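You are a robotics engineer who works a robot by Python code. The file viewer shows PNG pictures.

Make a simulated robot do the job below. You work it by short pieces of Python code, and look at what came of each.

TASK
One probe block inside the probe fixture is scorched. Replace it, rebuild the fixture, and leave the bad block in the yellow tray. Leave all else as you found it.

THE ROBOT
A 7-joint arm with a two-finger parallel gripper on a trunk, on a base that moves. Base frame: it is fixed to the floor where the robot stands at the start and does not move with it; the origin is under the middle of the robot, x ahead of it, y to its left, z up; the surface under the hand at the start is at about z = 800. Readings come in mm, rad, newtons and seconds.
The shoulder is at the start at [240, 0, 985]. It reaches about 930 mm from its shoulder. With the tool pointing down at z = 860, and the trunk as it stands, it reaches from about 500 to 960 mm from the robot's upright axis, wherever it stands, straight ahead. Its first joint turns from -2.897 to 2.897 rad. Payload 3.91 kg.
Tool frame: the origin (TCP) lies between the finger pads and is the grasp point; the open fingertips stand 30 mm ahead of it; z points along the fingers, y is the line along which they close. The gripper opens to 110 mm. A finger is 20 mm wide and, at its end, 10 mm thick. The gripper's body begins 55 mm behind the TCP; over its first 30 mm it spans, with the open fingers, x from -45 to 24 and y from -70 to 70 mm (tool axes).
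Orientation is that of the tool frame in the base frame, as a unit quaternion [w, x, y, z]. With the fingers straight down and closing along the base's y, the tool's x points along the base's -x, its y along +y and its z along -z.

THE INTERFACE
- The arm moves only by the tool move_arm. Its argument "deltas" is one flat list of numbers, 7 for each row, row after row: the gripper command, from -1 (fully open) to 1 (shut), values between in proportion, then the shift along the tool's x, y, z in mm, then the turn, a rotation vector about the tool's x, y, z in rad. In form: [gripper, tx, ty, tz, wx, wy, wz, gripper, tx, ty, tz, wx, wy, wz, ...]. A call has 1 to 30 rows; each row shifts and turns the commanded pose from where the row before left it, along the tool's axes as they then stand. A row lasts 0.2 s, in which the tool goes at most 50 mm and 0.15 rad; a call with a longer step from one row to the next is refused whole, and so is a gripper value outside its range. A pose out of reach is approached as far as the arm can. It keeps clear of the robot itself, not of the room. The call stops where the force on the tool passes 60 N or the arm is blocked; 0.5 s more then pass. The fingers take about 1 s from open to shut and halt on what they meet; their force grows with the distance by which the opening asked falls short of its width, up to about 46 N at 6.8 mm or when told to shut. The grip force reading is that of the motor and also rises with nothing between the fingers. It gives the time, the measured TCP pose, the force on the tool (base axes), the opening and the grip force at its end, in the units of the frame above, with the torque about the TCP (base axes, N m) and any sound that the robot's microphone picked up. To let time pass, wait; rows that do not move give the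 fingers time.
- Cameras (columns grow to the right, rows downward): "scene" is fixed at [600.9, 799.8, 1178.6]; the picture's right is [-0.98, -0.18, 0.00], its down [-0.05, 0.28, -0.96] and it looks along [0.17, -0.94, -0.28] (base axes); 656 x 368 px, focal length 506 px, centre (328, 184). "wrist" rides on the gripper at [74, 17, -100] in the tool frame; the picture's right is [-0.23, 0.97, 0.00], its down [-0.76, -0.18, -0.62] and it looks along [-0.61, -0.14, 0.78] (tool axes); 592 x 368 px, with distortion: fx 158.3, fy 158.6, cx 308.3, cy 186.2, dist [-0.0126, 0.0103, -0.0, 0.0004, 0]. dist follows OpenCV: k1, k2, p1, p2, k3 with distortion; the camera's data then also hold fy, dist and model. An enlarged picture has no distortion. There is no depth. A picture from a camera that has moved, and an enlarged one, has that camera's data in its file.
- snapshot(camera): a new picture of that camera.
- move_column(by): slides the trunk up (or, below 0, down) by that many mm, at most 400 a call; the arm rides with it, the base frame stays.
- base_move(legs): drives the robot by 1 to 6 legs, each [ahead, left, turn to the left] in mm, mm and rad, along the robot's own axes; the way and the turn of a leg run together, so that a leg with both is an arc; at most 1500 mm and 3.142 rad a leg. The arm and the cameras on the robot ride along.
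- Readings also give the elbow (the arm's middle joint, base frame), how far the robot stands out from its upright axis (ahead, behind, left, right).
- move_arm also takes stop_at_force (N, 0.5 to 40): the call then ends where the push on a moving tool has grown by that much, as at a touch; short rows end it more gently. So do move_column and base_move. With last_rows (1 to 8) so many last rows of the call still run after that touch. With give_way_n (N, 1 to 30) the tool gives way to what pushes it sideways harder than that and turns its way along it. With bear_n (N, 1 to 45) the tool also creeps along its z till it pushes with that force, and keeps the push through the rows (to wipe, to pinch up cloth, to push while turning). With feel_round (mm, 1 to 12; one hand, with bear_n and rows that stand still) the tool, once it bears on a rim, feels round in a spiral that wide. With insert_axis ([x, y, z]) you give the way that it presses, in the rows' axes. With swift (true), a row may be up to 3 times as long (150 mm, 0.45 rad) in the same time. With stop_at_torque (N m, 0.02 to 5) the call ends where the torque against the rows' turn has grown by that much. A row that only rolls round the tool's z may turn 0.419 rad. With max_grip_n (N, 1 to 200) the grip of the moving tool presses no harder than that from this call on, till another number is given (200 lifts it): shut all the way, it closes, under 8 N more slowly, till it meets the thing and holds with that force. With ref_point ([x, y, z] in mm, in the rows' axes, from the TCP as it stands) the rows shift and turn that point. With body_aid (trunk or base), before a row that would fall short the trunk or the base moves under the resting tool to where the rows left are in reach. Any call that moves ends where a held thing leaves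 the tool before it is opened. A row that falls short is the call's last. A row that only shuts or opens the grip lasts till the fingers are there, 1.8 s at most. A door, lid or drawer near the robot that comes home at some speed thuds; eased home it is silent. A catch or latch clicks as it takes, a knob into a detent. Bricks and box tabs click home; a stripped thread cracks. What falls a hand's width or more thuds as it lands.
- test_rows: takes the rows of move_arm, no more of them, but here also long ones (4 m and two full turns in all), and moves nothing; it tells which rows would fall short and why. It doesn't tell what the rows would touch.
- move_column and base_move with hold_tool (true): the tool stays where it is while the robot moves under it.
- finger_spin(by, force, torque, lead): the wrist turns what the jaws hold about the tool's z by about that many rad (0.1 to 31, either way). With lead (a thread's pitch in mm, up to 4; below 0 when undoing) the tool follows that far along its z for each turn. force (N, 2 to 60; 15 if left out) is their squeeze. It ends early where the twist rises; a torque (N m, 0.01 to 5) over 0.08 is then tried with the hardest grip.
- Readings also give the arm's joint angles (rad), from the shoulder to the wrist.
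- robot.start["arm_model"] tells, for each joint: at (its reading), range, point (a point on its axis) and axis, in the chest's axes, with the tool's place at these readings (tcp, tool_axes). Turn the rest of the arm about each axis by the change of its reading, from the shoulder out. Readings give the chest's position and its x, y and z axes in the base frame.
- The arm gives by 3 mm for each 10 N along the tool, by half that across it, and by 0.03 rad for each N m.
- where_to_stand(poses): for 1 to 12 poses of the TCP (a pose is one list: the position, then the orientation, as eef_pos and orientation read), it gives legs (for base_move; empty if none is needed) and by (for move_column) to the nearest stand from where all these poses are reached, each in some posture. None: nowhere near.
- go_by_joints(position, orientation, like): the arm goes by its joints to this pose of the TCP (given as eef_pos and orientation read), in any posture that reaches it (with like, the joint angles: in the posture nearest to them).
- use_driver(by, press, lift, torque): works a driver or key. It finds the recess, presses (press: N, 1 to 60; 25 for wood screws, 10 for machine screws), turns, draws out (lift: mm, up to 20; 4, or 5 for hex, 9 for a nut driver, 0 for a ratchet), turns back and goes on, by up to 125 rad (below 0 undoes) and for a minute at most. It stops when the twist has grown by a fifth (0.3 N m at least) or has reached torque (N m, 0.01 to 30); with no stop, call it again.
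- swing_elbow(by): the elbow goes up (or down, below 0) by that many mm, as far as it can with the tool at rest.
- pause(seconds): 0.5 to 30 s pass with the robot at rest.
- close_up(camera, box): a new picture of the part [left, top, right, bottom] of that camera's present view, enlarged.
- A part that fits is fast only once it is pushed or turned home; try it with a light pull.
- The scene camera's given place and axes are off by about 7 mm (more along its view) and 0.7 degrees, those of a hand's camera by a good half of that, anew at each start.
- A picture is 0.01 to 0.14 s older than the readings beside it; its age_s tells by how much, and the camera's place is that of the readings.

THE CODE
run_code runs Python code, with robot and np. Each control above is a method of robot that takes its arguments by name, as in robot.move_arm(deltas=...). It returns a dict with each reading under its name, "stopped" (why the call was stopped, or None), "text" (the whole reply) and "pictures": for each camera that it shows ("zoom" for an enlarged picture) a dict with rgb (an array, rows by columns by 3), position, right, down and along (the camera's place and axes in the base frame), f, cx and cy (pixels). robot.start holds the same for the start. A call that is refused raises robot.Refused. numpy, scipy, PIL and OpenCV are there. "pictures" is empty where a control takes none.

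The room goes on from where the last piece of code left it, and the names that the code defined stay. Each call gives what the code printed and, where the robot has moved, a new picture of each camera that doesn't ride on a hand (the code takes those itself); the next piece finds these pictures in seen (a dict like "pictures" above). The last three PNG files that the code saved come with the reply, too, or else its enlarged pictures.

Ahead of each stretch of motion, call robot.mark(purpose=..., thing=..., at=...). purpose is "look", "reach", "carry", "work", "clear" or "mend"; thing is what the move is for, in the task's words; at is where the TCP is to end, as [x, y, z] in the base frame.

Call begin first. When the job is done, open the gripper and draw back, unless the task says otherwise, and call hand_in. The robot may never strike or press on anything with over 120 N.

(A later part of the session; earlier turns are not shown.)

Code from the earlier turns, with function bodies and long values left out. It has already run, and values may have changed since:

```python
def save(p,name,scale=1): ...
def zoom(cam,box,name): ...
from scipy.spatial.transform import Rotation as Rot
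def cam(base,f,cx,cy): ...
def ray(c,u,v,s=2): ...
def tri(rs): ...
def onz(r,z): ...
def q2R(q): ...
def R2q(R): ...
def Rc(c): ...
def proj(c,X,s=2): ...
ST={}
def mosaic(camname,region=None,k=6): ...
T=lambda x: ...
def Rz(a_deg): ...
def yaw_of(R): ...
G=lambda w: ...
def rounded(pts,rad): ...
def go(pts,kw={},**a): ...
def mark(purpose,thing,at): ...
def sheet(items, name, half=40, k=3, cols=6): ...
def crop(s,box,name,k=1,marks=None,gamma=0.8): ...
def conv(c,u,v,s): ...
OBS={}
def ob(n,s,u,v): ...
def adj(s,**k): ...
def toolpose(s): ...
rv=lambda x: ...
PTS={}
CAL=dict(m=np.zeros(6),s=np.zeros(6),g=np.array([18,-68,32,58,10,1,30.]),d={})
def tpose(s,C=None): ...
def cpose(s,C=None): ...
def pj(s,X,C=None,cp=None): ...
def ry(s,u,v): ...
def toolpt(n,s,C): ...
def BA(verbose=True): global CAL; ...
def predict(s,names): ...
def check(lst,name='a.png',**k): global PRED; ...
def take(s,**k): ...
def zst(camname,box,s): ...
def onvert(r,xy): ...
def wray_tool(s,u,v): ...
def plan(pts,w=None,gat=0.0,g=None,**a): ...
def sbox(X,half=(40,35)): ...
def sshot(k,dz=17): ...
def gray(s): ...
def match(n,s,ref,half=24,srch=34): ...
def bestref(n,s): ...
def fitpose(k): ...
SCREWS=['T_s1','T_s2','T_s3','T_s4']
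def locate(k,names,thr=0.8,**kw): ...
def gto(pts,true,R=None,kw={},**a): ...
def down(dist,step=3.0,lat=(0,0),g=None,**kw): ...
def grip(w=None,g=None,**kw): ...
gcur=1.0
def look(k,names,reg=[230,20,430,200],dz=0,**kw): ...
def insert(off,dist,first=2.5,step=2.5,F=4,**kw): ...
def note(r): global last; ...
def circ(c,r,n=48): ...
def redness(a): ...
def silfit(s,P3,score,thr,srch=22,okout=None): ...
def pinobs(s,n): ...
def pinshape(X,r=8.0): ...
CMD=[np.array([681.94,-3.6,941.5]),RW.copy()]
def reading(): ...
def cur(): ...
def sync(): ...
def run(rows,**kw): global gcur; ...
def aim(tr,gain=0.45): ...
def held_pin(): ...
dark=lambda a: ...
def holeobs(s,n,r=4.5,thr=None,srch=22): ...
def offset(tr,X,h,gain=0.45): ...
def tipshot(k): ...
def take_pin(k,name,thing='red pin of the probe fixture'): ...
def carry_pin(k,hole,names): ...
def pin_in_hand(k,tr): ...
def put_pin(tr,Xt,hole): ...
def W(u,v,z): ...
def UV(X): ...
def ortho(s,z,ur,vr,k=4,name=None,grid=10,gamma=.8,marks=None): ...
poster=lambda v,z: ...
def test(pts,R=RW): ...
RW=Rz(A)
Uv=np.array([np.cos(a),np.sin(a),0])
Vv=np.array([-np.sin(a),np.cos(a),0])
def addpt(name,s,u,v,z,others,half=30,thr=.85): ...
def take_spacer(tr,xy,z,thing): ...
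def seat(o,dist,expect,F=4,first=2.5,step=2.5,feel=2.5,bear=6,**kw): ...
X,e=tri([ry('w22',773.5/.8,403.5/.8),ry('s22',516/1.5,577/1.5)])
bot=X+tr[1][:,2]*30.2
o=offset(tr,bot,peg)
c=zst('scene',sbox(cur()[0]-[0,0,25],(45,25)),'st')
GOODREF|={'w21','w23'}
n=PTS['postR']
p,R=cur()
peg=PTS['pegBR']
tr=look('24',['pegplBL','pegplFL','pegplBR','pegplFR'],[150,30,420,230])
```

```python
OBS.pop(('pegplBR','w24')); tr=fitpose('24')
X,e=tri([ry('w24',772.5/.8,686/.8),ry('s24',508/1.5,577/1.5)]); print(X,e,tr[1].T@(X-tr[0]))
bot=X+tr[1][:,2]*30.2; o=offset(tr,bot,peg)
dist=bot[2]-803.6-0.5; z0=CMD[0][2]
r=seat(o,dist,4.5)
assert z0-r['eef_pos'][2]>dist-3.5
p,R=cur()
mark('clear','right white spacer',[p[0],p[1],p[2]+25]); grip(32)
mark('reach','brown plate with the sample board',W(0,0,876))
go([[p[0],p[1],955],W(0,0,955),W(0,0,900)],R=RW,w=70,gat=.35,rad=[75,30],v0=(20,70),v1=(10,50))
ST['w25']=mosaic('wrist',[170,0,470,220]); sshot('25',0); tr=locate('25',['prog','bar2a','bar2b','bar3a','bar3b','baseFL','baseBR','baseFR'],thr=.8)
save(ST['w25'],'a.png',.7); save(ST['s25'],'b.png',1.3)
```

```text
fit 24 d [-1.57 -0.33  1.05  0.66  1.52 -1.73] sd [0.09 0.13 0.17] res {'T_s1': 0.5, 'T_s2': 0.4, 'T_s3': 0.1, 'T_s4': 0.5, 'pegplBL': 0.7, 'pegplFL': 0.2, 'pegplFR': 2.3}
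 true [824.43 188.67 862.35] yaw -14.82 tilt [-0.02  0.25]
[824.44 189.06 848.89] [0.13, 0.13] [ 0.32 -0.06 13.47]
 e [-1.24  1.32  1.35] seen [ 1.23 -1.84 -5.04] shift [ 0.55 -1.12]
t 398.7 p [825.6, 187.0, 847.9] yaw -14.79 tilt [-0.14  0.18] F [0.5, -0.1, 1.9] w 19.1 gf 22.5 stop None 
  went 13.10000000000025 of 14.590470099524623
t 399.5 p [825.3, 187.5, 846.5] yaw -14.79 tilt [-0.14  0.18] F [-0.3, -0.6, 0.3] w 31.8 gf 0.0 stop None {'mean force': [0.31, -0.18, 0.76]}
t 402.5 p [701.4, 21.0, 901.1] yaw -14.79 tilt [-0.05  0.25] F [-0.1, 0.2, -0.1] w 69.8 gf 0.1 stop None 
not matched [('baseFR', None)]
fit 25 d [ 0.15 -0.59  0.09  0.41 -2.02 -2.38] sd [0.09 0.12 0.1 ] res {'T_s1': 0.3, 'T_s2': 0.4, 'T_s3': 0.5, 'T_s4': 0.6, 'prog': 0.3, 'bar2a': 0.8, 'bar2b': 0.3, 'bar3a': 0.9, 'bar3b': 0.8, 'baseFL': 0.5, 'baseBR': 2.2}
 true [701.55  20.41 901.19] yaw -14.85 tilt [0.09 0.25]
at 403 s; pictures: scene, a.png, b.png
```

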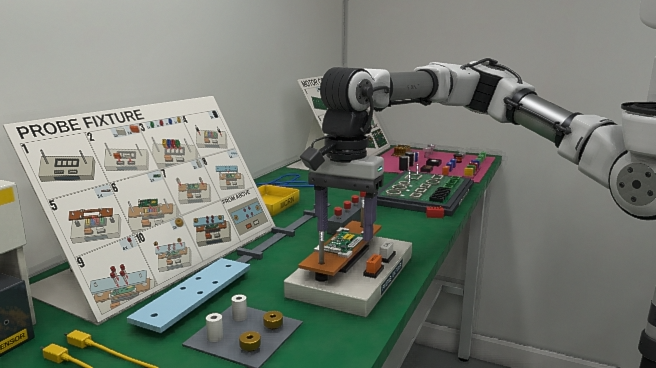

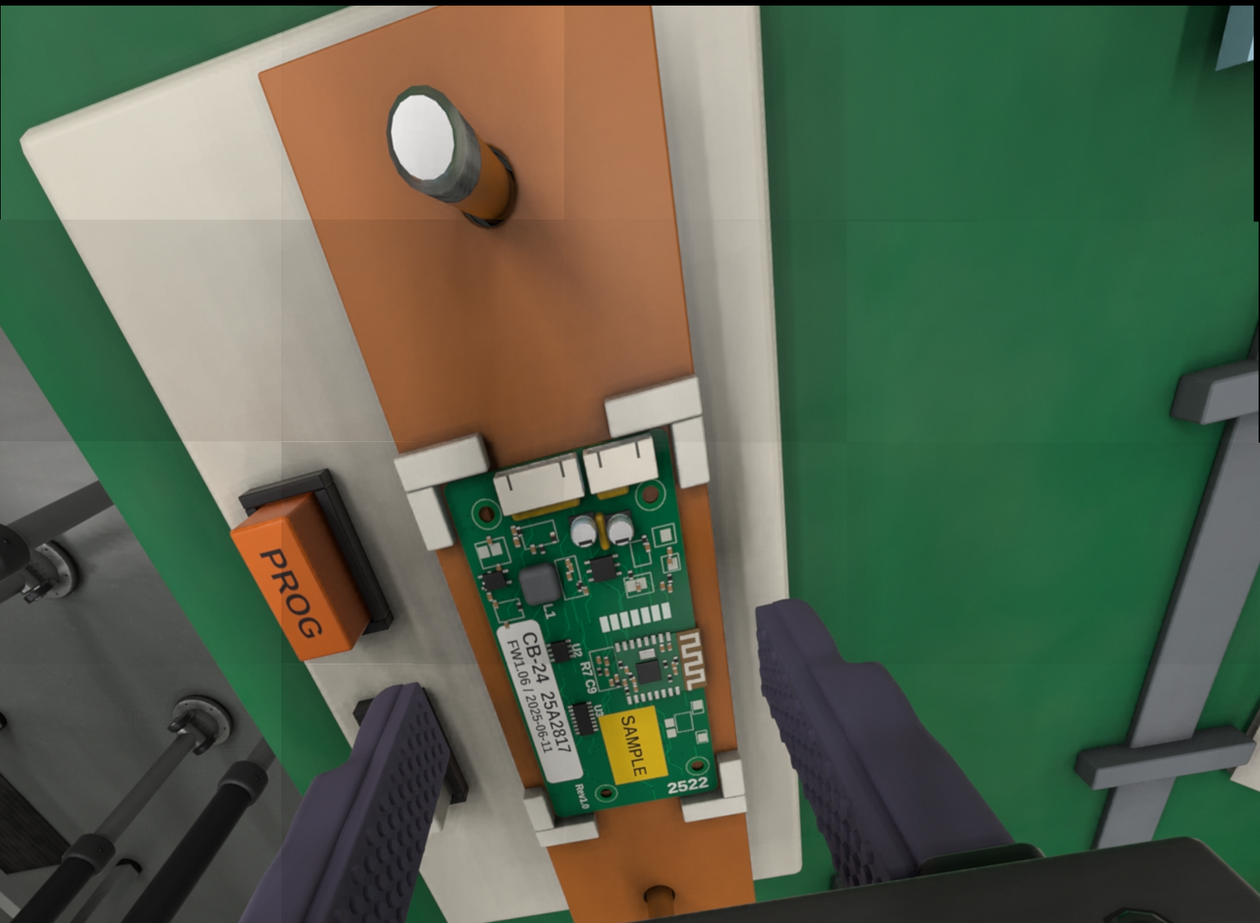

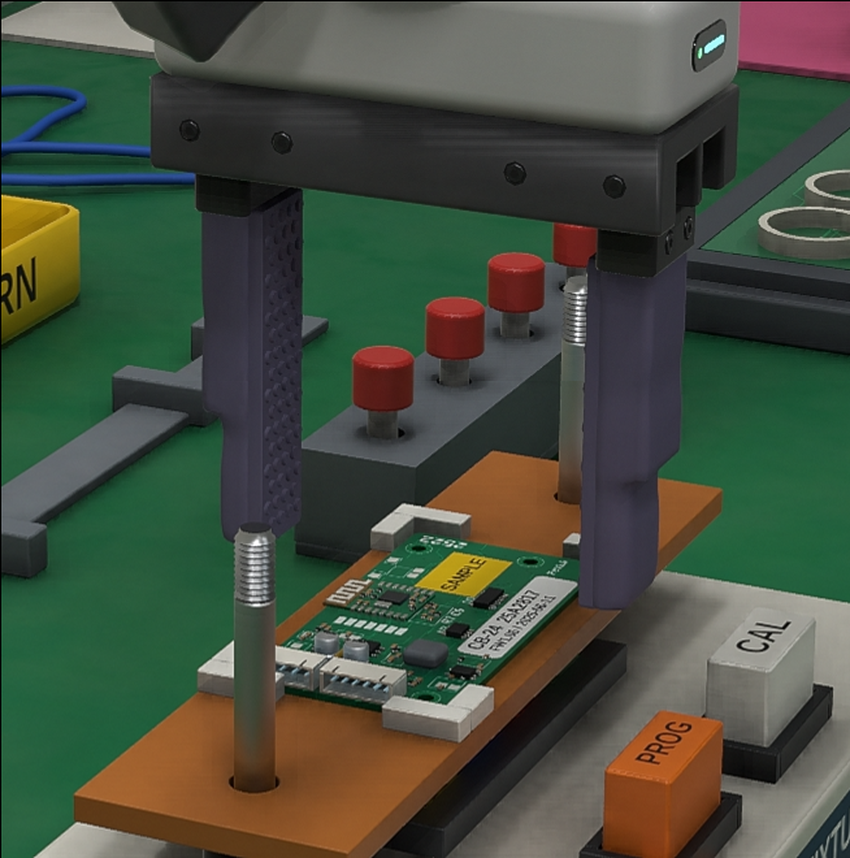

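```python
GOODREF|={'w25'}
c=aim(tr)
go([W(0,0,890)+[c[0],c[1],0],W(0,0,875.2)+[c[0],c[1],0]],R=RW,v=50,rad=4)
r=grip(g=1,max_grip_n=40); assert 55<r['width']<60
mark('carry','brown plate with the sample board',W(164,-45,838))
r=down(-65,5,stop_at_force=14)
ST['w26']=mosaic('wrist',[170,0,470,220]); sshot('26',0); tr=locate('26',['prog','bar2a','bar2b','bar3a','bar3b','baseFL'],thr=.75)
ST['s26b']=mosaic('scene',[295,225,404,286])
save(ST['w26'],'a.png',.7); save(ST['s26'],'b.png',1.3); save(ST['s26b'],'c.png',2)
```

```text
e [-1.51  1.96  1.19]
t 403.7 p [703.0, 18.0, 877.3] yaw -14.79 tilt [-0.05  0.25] F [0.4, 0.4, 0.9] w 69.8 gf 0.1 stop None 
t 404.7 p [703.1, 18.0, 877.2] yaw -14.79 tilt [-0.05  0.25] F [-0.8, 0.7, 0.4] w 57.2 gf 35.8 stop None {'mean force': [0.07, 0.04, 0.13]}
t 407.7 p [703.6, 17.5, 941.0] yaw -14.79 tilt [-0.05  0.25] F [0.6, 0.0, -0.5] w 57.2 gf 35.5 stop None 
fit 26 d [-0.5   1.49 -0.26  0.07  0.43 -1.83] sd [0.1  0.19 0.11] res {'T_s1': 0.3, 'T_s2': 0.3, 'T_s3': 0.3, 'T_s4': 0.2, 'prog': 0.7, 'bar2a': 1.4, 'bar2b': 0.1, 'bar3a': 1.0, 'bar3b': 1.1, 'baseFL': 0.4}
 true [703.1   18.99 940.74] yaw -14.83 tilt [0.01 0.24]
at 408 s; pictures: scene, a.png, b.png, c.png
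```

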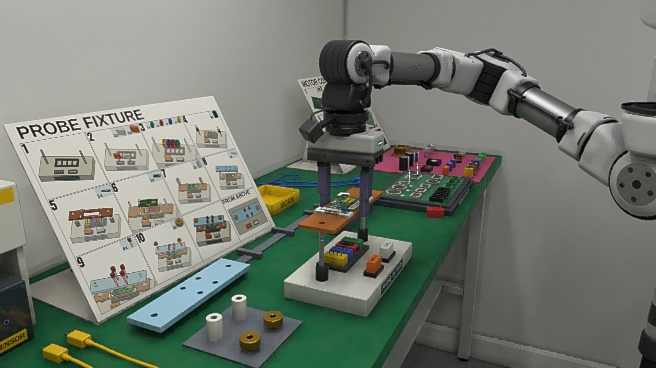

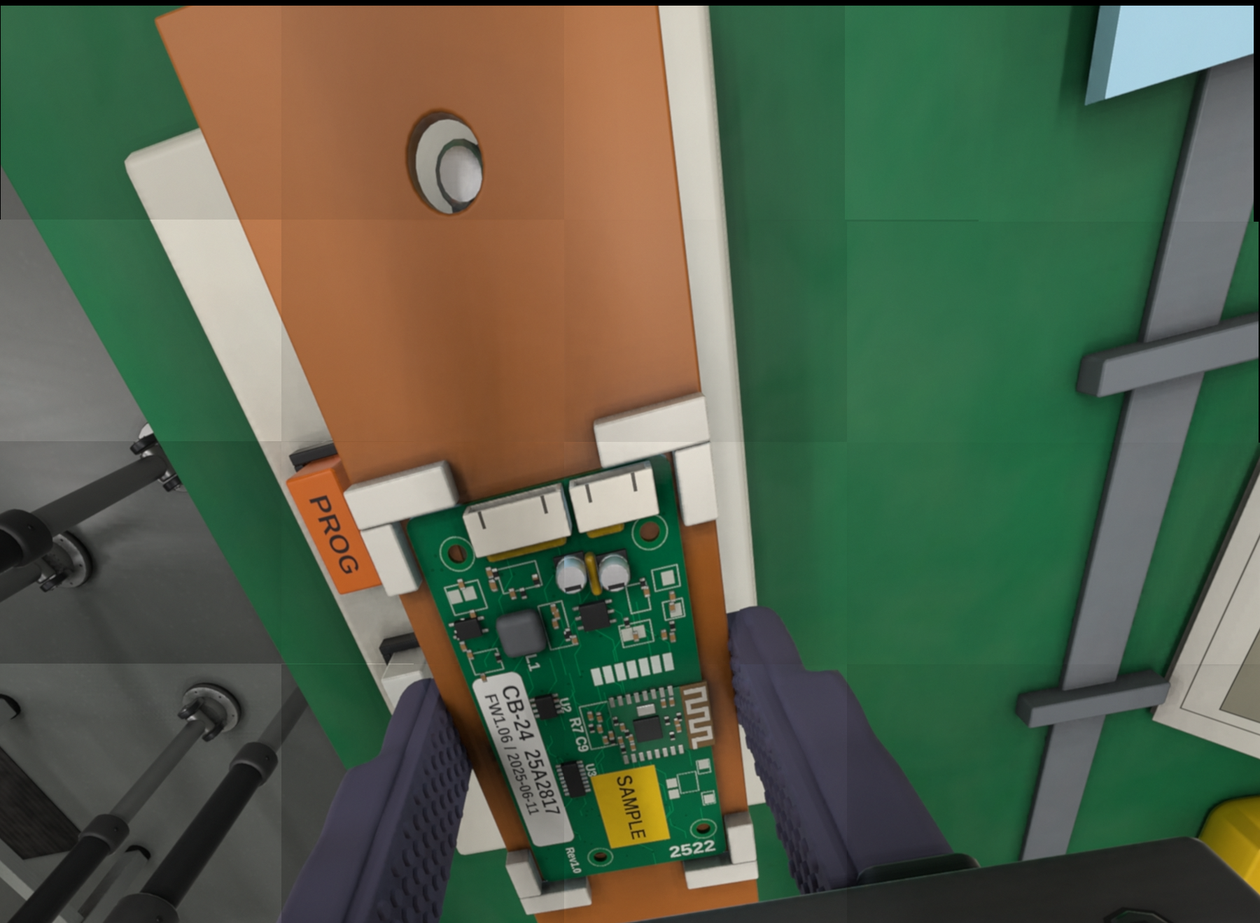

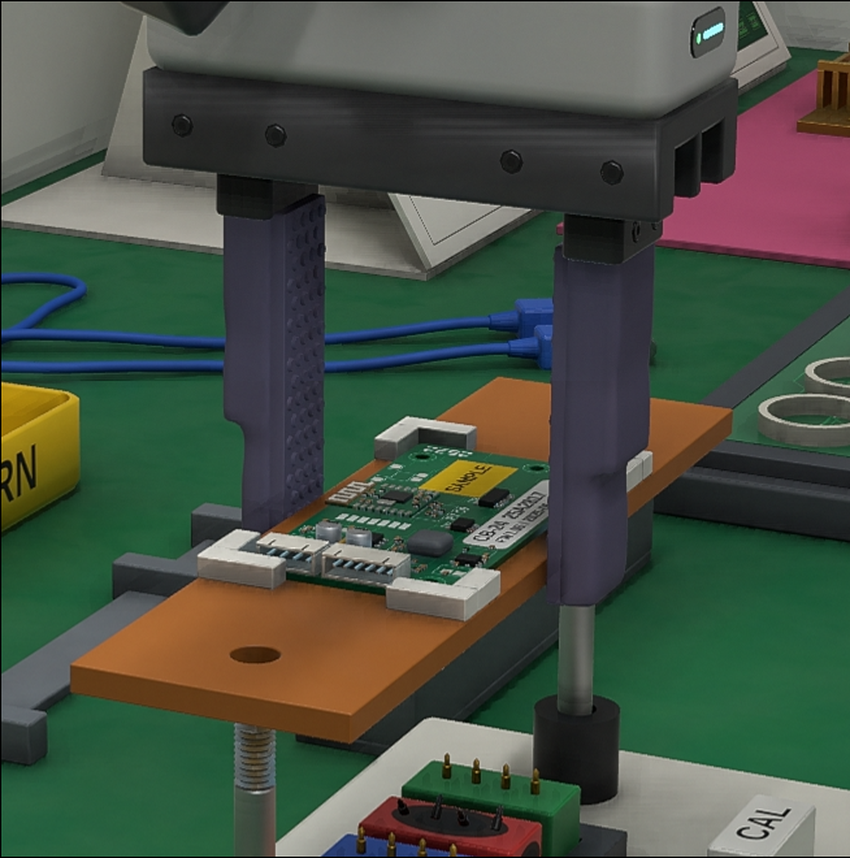

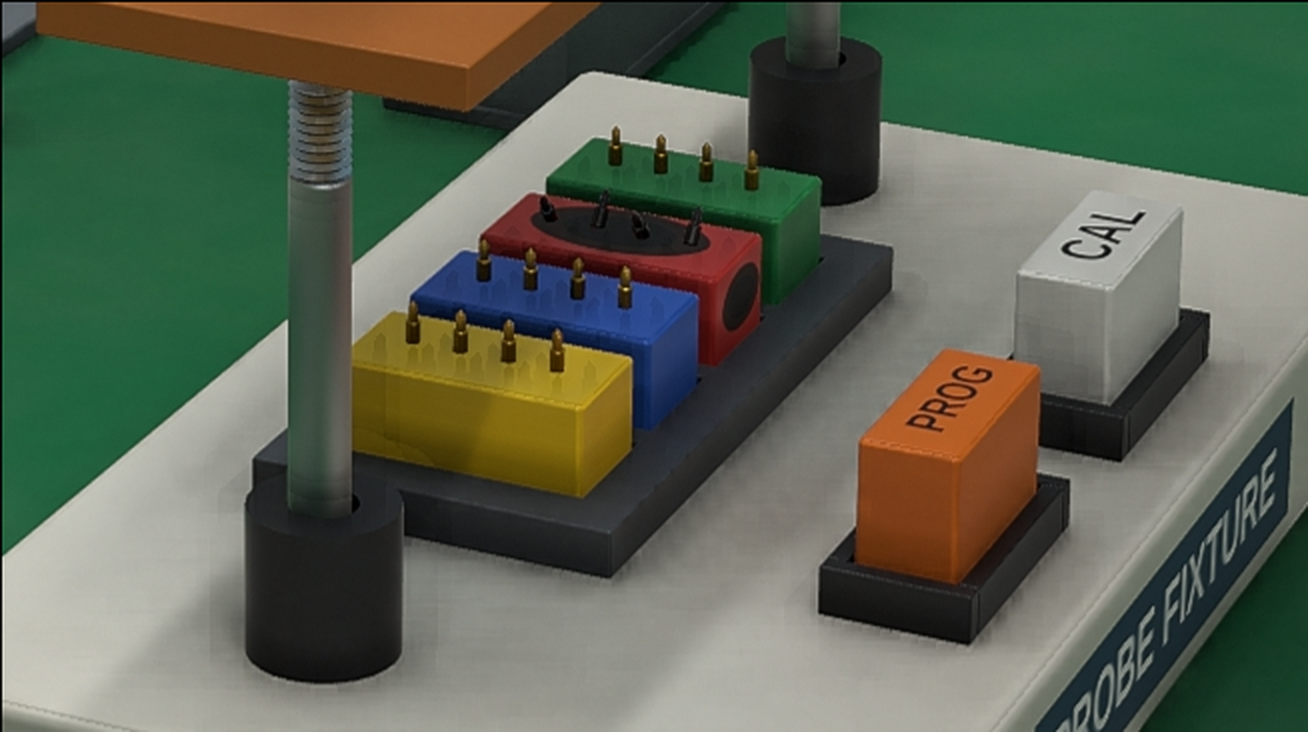

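```python
X,e=tri([ry('w26',155/.7,19/.7),ry('s26',351/1.3,715/1.3)]); Xt=tr[1].T@(X-tr[0]); print(Xt,e,UV(X))
for uv in((71,662),(733,408),(499,376)): print(tr[1].T@(onz(ry('s26',uv[0]/1.3,uv[1]/1.3),X[2])-tr[0]))
GOODREF|={'w26'}
p,R=cur(); zt=812+6+Xt[2]; print(zt)
go([[p[0],p[1],956],W(163,-45,950),W(163,-45,zt+9)],R=RW,rad=[15,70],v=140,acc=250,v1=(14,45))
tr=look('27',['bar2a','bar2b','bar3a','bar3b'],[230,60,430,200]); print(UV(tr[0]))
save(ST['w27'],'a.png',.7); save(ST['s27'],'b.png',1.3)
```

```text
[104.35 -28.63  21.  ] [0.03, 0.03] [-28.78 104.96 920.19]
[102.53  29.74  20.95]
[-106.69  -28.41   20.13]
[-107.06   29.17   20.08]
839.0024129886548
t 410.7 p [847.5, -64.3, 847.8] yaw -14.79 tilt [-0.14  0.18] F [0.4, 0.8, -0.2] w 57.2 gf 36.0 stop None 
not matched [('T_s3', None), ('bar2a', None), ('bar2b', None), ('bar3a', None), ('bar3b', None)]
fit 27 d [-3.73 -3.89  8.45 -0.1  -2.82 -1.45] sd [1.48 4.04 1.31] res {'T_s1': 2.5, 'T_s2': 18.3, 'T_s4': 62.5}
 true [843.77 -68.19 856.25] yaw -14.75 tilt [0.15 0.18]
[158.21 -47.68 856.25]
at 411 s; pictures: scene, a.png, b.png
```

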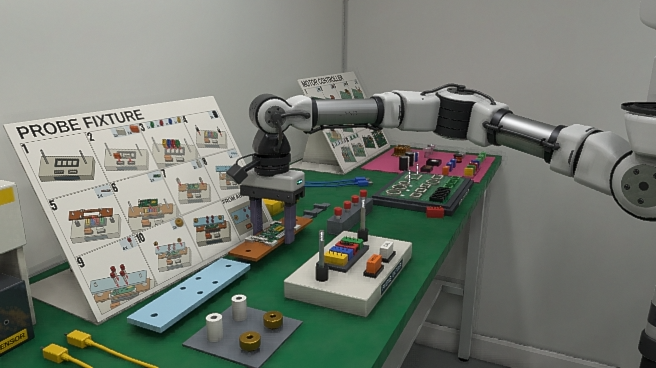

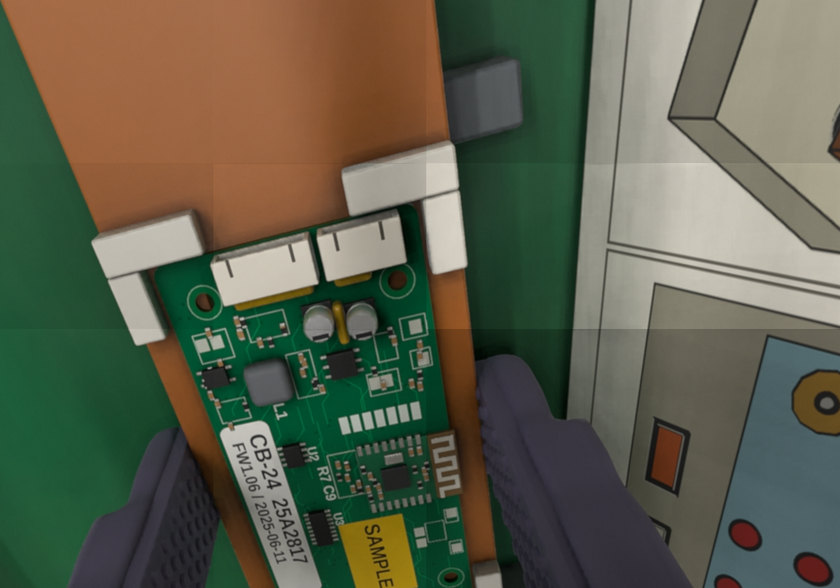

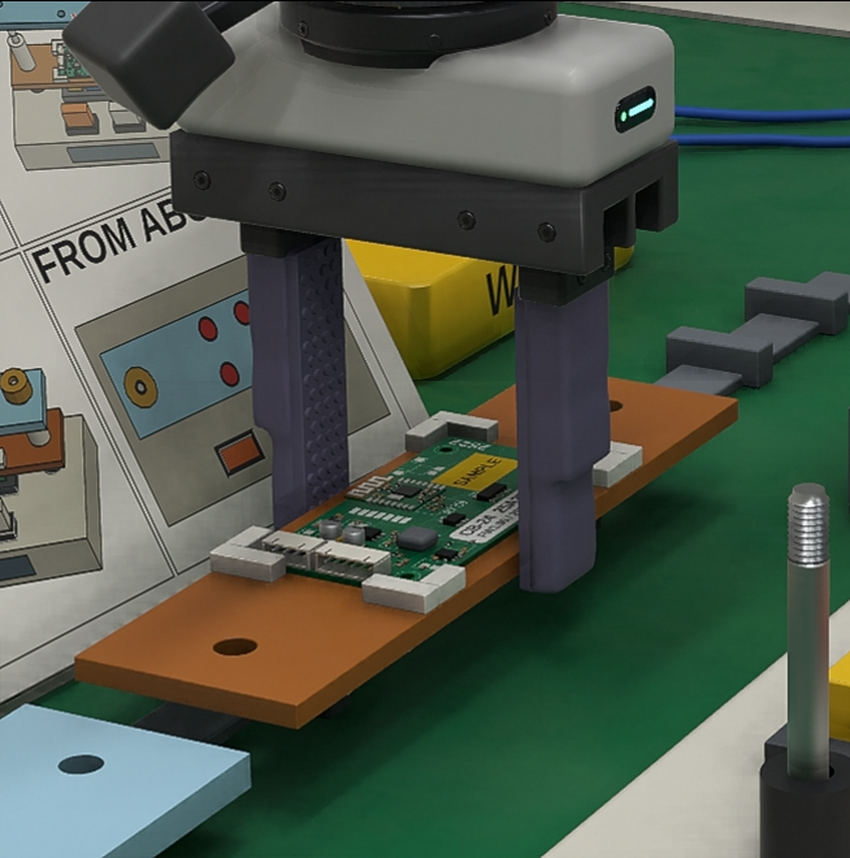

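```python
CAL['d'].pop('27'); print(predict('s27',SCREWS),[bestref(n,'s27') for n in SCREWS])
for n,uv in zip(SCREWS,((202,180),(277,190),(466,220),(547,231))): ob(n,'s27',uv[0]/1.3,uv[1]/1.3)
tr=fitpose('27'); print(UV(tr[0]),UV(CMD[0]))
print(UV(onz(ry('w27',521/.7,57/.7),812.1)),UV(onz(ry('w27',523/.7,124/.7),812.1)),UV(onz(ry('w27',570/.7,350/.7),807)))
```

```text
{'T_s1': array([156.74, 140.95]), 'T_s2': array([214.75, 149.68]), 'T_s3': array([360.54, 171.6 ]), 'T_s4': array([422.36, 180.9 ])} ['s2', 's2', 's2', 's2']
fit 27 d [ 0.53 -0.16  0.8   0.06  0.06 -0.14] sd [0.41 1.16 0.41] res {'T_s1': 0.4, 'T_s2': 0.7, 'T_s4': 0.3, 'T_s3': 0.7}
 true [848.03 -64.46 848.6 ] yaw -14.68 tilt [-0.01  0.19]
[161.38 -42.99 848.6 ] [163. -45. 848.]
[204.81  14.74 812.1 ] [204.6    5.18 812.1 ] [213.19 -40.72 807.  ]
at 411 s; pictures: none, as the robot has not moved
```

```python
GOODREF|={'s27','s25','s21','s18'}
r=insert((Uv*1.5)[:2],11.5,first=4,step=2.5,F=3)
assert r['eef_pos'][2]<841.5
BROWN_CMD=cur(); p,R=cur()
mark('clear','brown plate with the sample board',[p[0],p[1],p[2]+25]); grip(65)
mark('reach','scorched red probe block',W(0,-11,868))
go([[p[0],p[1],915],W(0,-11,915),W(0,-11,892)],R=RW,w=48,gat=.4,rad=[50,22],v0=(14,50),v1=(10,50))
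ST['w28']=mosaic('wrist',[170,0,470,220]); sshot('28',0); tr=locate('28',['prog','baseFL','baseBR','baseFR','postL'],thr=.8)
save(ST['w28'],'a.png',.7); save(ST['s28'],'b.png',1.5)
```

```text
t 412.5 p [849.4, -65.4, 838.0] yaw -14.79 tilt [-0.05  0.25] F [-0.6, -0.4, -0.2] w 57.2 gf 35.7 stop stopped in row 5: the force on the tool changed by as much as was asked; the commanded pose now lies on the row's line, as far along as the tool got 
t 413.3 p [849.4, -65.4, 838.0] yaw -14.79 tilt [-0.05  0.25] F [-0.3, 0.0, 0.2] w 65.2 gf 0.1 stop None {'mean force': [-0.13, -0.1, -0.01]}
t 415.8 p [699.9, 8.2, 891.9] yaw -14.70 tilt [-0.41 -0.03] F [0.3, -0.4, -0.4] w 48.3 gf 0.1 stop None 
not matched [('baseFL', None), ('baseBR', 0.67), ('baseFR', None), ('postL', None)]
fit 28 d [-0.72 -0.34  0.95  0.14 -0.3  -0.01] sd [0.13 0.16 0.17] res {'T_s1': 0.1, 'T_s2': 0.1, 'T_s3': 0.2, 'T_s4': 0.1, 'prog': 0.1}
 true [699.18   7.86 892.85] yaw -14.75 tilt [-0.27  0.1 ]
at 416 s; pictures: scene, a.png, b.png
```

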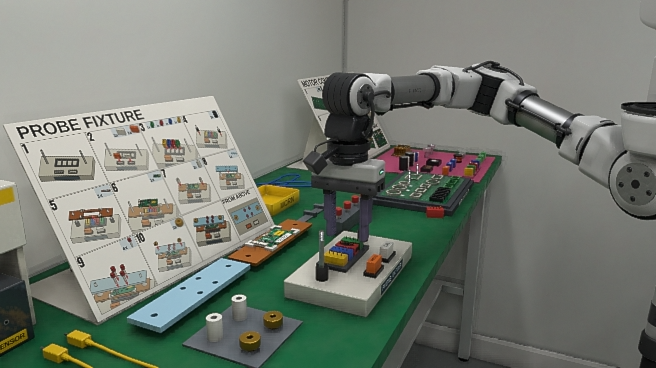

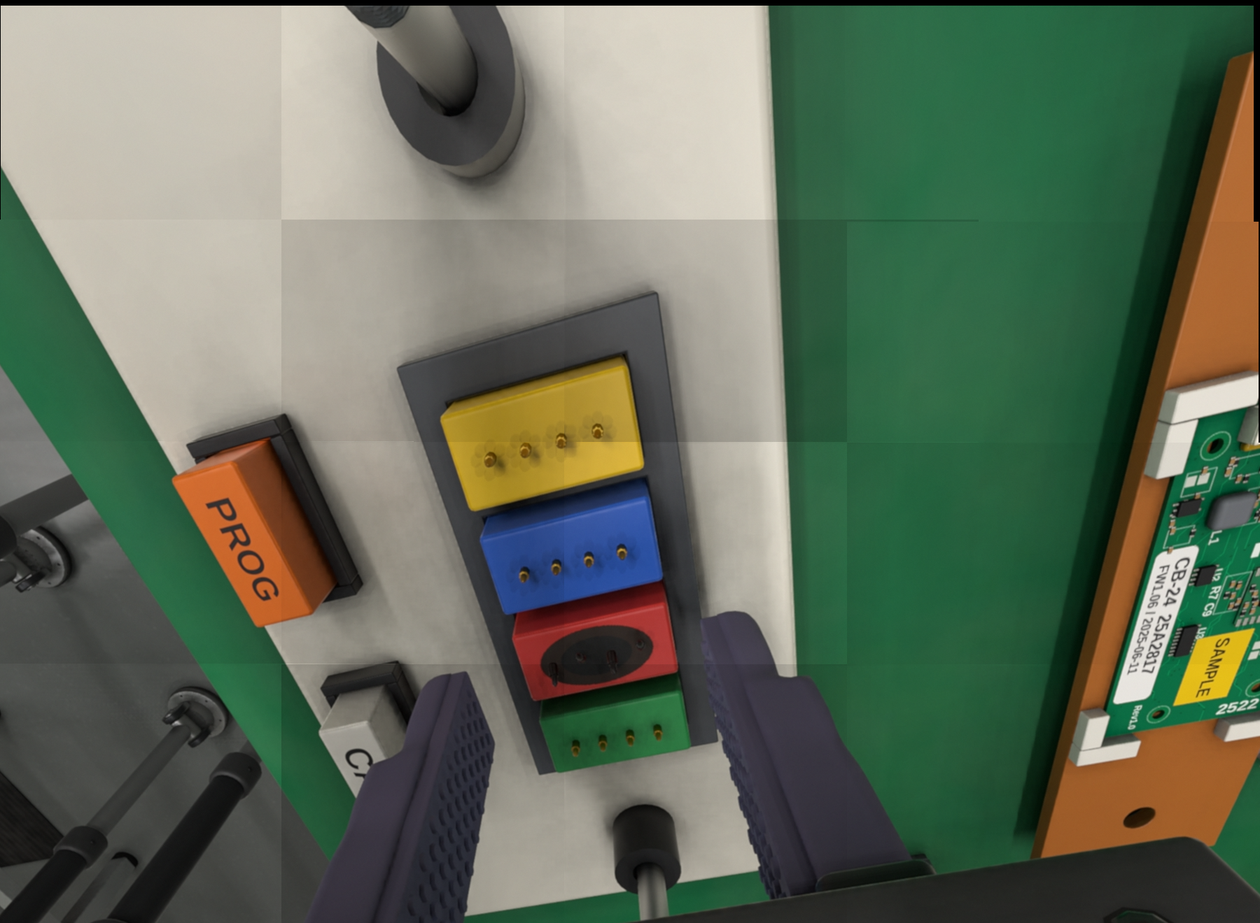

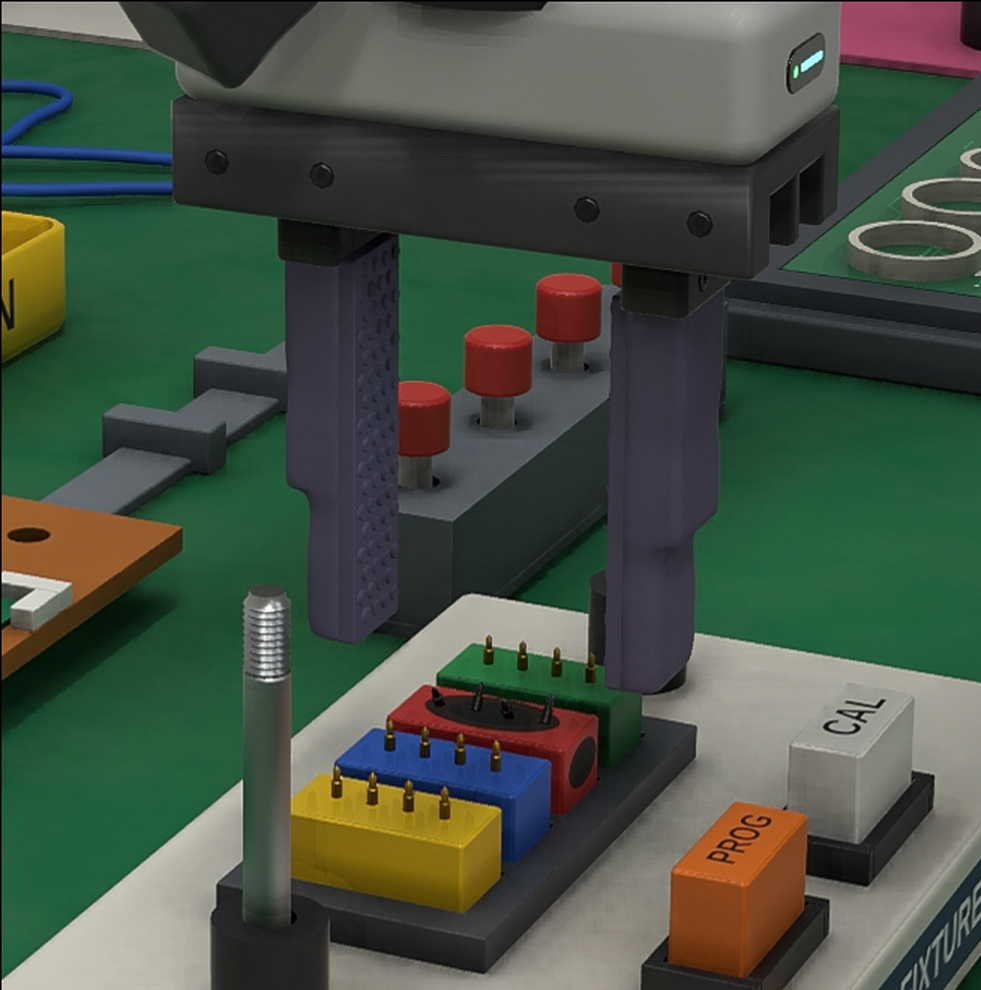

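```python
GOODREF|={'w28','s28'}
Q={'frFL':((398,368),(486,937)),'frBL':((657,293),(218,884)),'frFR':((540,775),(696,726)),'yFL':((441,417),(463,850)),'yFR':((469,511),(501,810)),'yBR':((644,470),(322,775)),'rFR':((533,700),(599,714)),'rBR':((679,672),(421,686)),'rFL':((514,643),(568,748))}
for n,(a_,b_) in Q.items():
    X,e=tri([ry('w28',a_[0]/.7,a_[1]/.7),ry('s28',b_[0]/1.5,b_[1]/1.5)]); print(n,UV(X),e)
ortho('w28',847.5,(-32,32),(-55,55),12,'a.png',grid=5)
ortho('s26b',847.5,(-32,32),(-55,55),12,'b.png',grid=5)
print(UV(tr[0]))
```

```text
frFL [-25.52  51.77 837.01] [0.3, 0.3]
frBL [ 25.73  51.76 836.67] [0.1, 0.1]
frFR [-25.57 -51.45 836.54] [0.13, 0.13]
yFL [-17.63  43.26 848.29] [0.06, 0.06]
yFR [-17.82  26.21 849.06] [0.17, 0.17]
yBR [ 17.8   25.37 848.58] [0.07, 0.07]
rFR [-17.77 -19.47 849.71] [0.34, 0.34]
rBR [ 18.21 -20.22 848.73] [0.14, 0.14]
rFL [-17.89  -4.17 848.94] [0.22, 0.22]
[ -1.04 -11.23 892.85]
at 416 s; pictures: a.png, b.png
```

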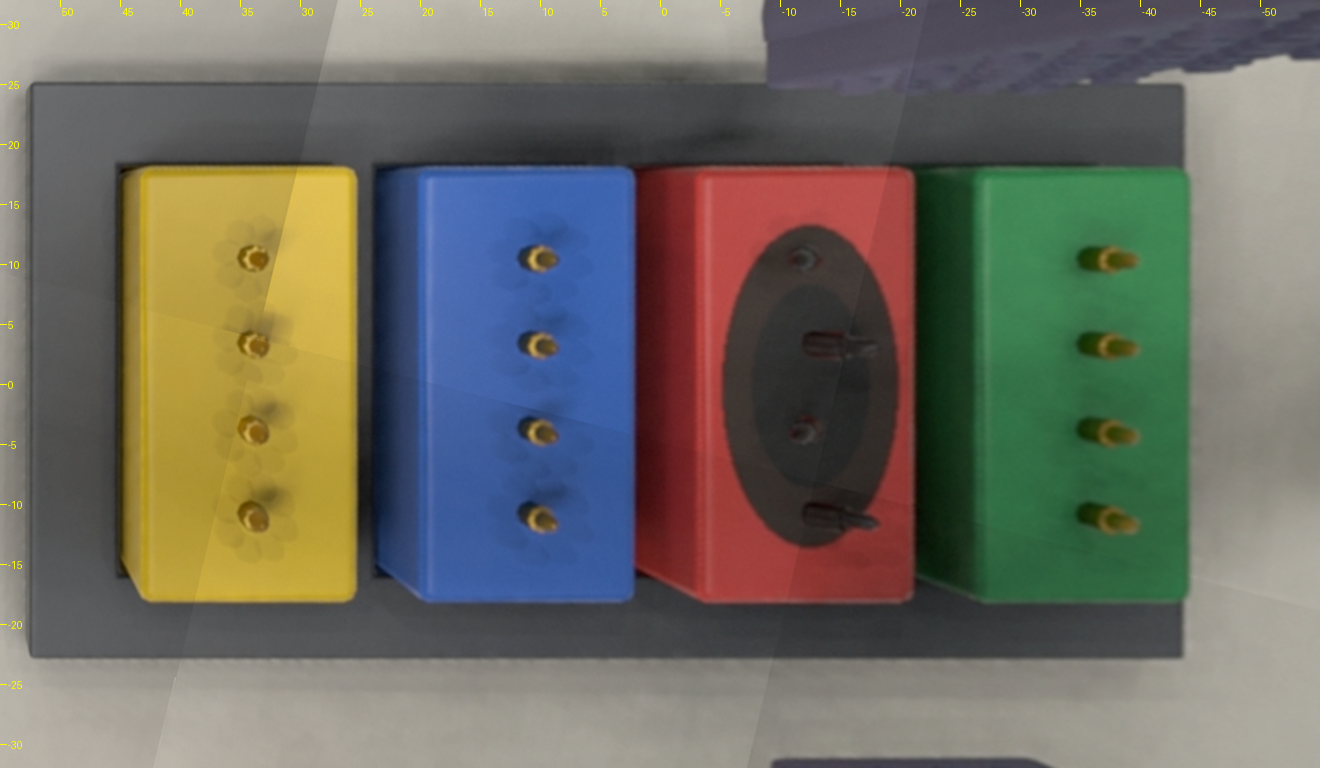

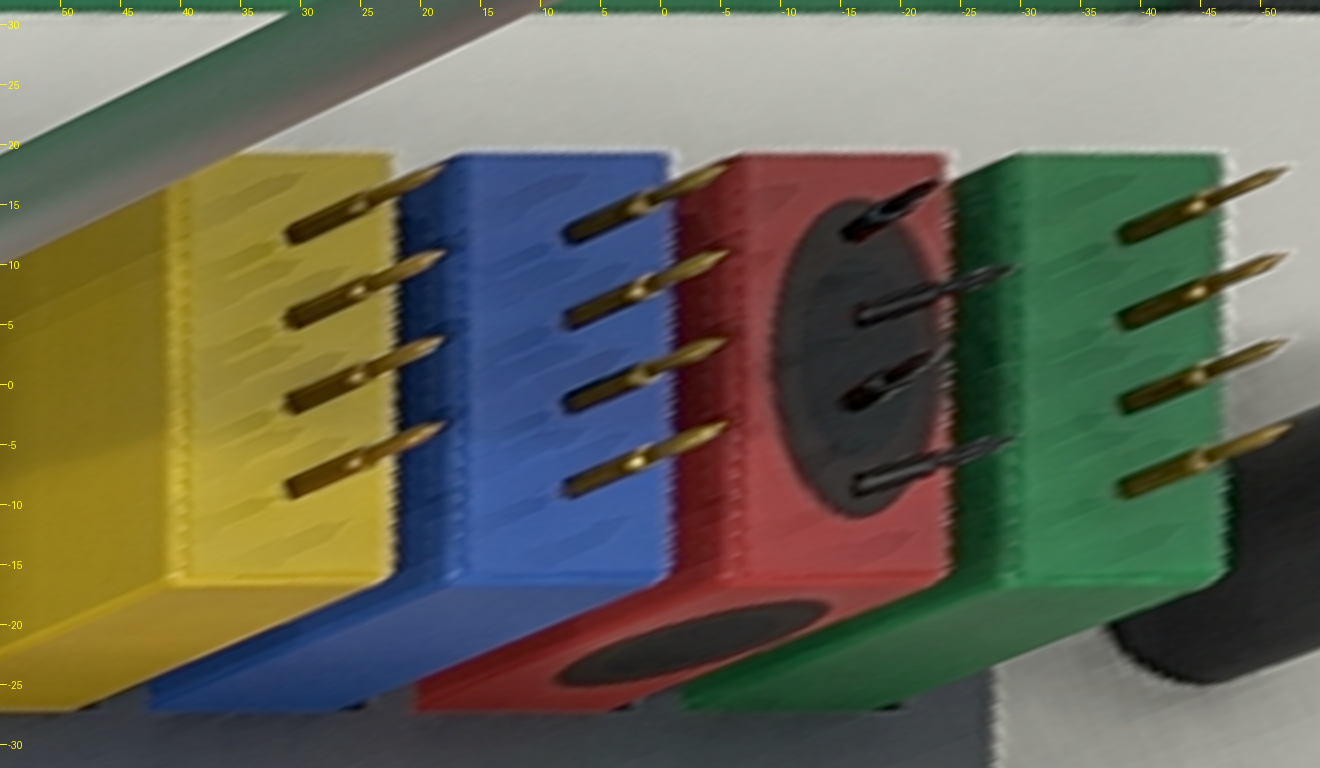

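```python
crop('w1',[2560,780,3240,1280],'a.png',1.8); crop('s0',[880,290,1240,540],'b.png',3)
def lean(deg,R=RW): return Rot.from_rotvec(-np.radians(deg)*Vv).as_matrix()@R   # fingertips outward (+u)
print(lean(10)[:,2]@Uv)
p,_=cur()
for L in(0,6,10,14,18):
    X=W(290,-225,843)-Uv*np.sin(np.radians(L))*35; print(L,test([[p[0],p[1],930],W(200,-200,930),X+[0,0,50],X],lean(L))[:110])
```

```text
0.1736481776669303
0 would fall short: row 3, 4 (row 3: the arm is stretched; short by 26.0 mm and 0.0 rad; no clear posture reache
6 every row is in reach
10 every row is in reach
14 every row is in reach
18 every row is in reach
at 416 s; pictures: scene, a.png, b.png
```

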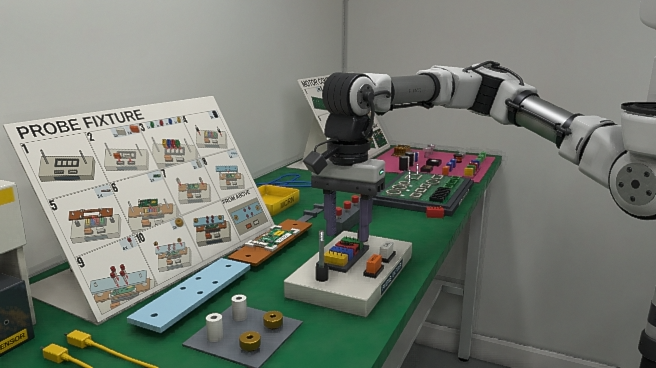

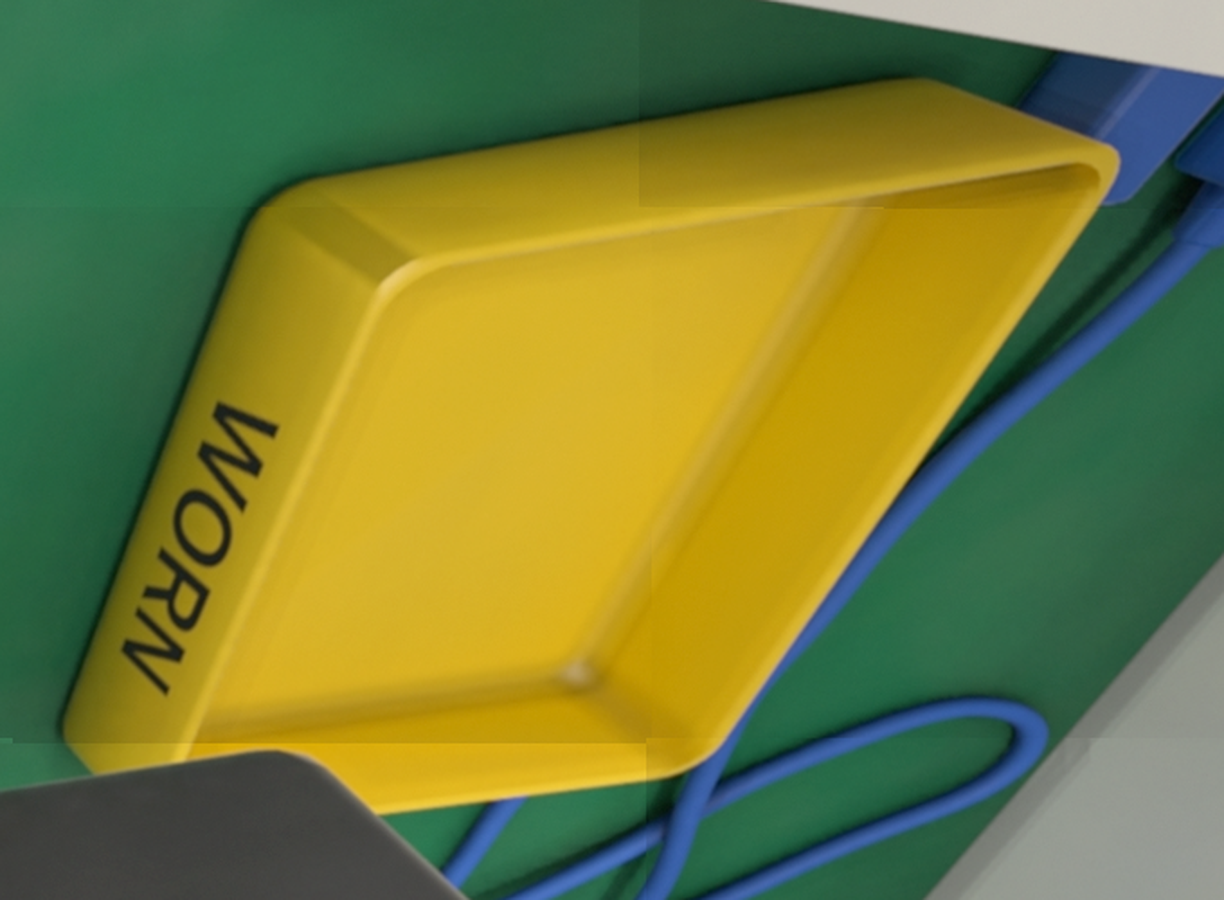

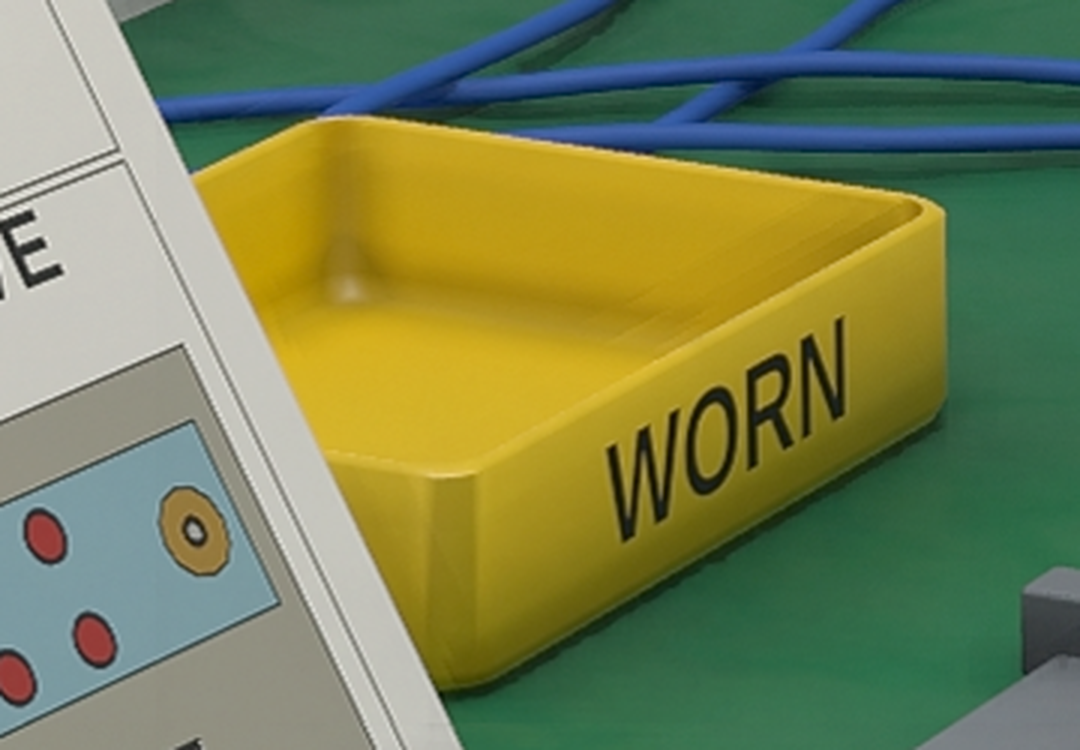

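```python
w_=lambda u,v: ry('w1',2560+u/1.8,780+v/1.8); s_=lambda u,v: ry('s0',880+u/3,290+v/3)
X,e=tri([w_(392,272),s_(455,473)]); print(UV(X),e); zr=X[2]
X,e=tri([w_(705,763),s_(325,117)]); print(UV(X),e)
print(UV(onz(w_(1118,152),zr)),UV(onz(s_(942,207),zr)))
X,e=tri([w_(577,673),s_(347,288)]); print('floor',UV(X),e)
def onposter(r):
    p,d=r; f=lambda t:(lambda q:q[0]-poster(q[1],q[2]))(UV(p+t*d)); t=-f(0)/(f(1)-f(0)); return UV(p+t*d)
print(onposter(ry('sp',214,96)),onposter(ry('w1',1307*2,358*2)),onposter(ry('w1',1700*2,425*2)))
```

```text
[ 251.88 -188.17  829.39] [0.44, 0.44]
[ 348.27 -312.84  829.72] [0.01, 0.01]
[ 347.28 -188.33  829.39] [ 252.22 -313.28  829.39]
floor [ 342.77 -308.82  806.74] [0.28, 0.28]
[ 359.09 -145.62 1063.93] [ 207.14 -127.45  806.59] [ 269.84 -133.19  912.57]
at 416 s; pictures: none, as the robot has not moved
```

```python
c=aim(tr)
go([W(0.1,-11.5,882)+[c[0],c[1],0],W(0.1,-11.5,868.2)+[c[0],c[1],0]],R=RW,v=45,rad=4)
r=grip(g=1,max_grip_n=45); assert 33<r['width']<37
mark('work','scorched red probe block',W(0,-11.5,892))
r=down(-24,3,stop_at_force=30)
ST['w29']=mosaic('wrist',[200,60,400,220]); sshot('29',0); tr=locate('29',['prog'],thr=.8); print(UV(tr[0]))
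save(ST['w29'],'a.png',.9); save(ST['s29'],'b.png',1.5)
```

```text
e [-1.06  0.04  0.85]
t 416.9 p [699.6, 8.5, 869.1] yaw -14.70 tilt [-0.41 -0.03] F [-0.3, 1.0, 0.3] w 48.3 gf 0.0 stop None 
t 417.9 p [699.8, 8.5, 869.4] yaw -14.79 tilt [0.25 0.05] F [3.2, -2.2, 0.6] w 34.7 gf 46.4 stop None {'mean force': [1.58, -1.04, 0.33]}
t 419.9 p [698.2, 8.1, 891.5] yaw -14.63 tilt [-0.07  0.09] F [0.0, 0.7, 0.2] w 34.7 gf 45.6 stop None 
fit 29 d [ 1.04  0.39  0.13  0.03 -1.65 -0.5 ] sd [0.13 0.17 0.17] res {'T_s1': 0.3, 'T_s2': 0.2, 'T_s3': 0.5, 'T_s4': 0.2, 'prog': 0.4}
 true [699.24   8.49 891.63] yaw -14.73 tilt [0.24 0.22]
[ -1.14 -10.6  891.63]
at 420 s; pictures: scene, a.png, b.png
```

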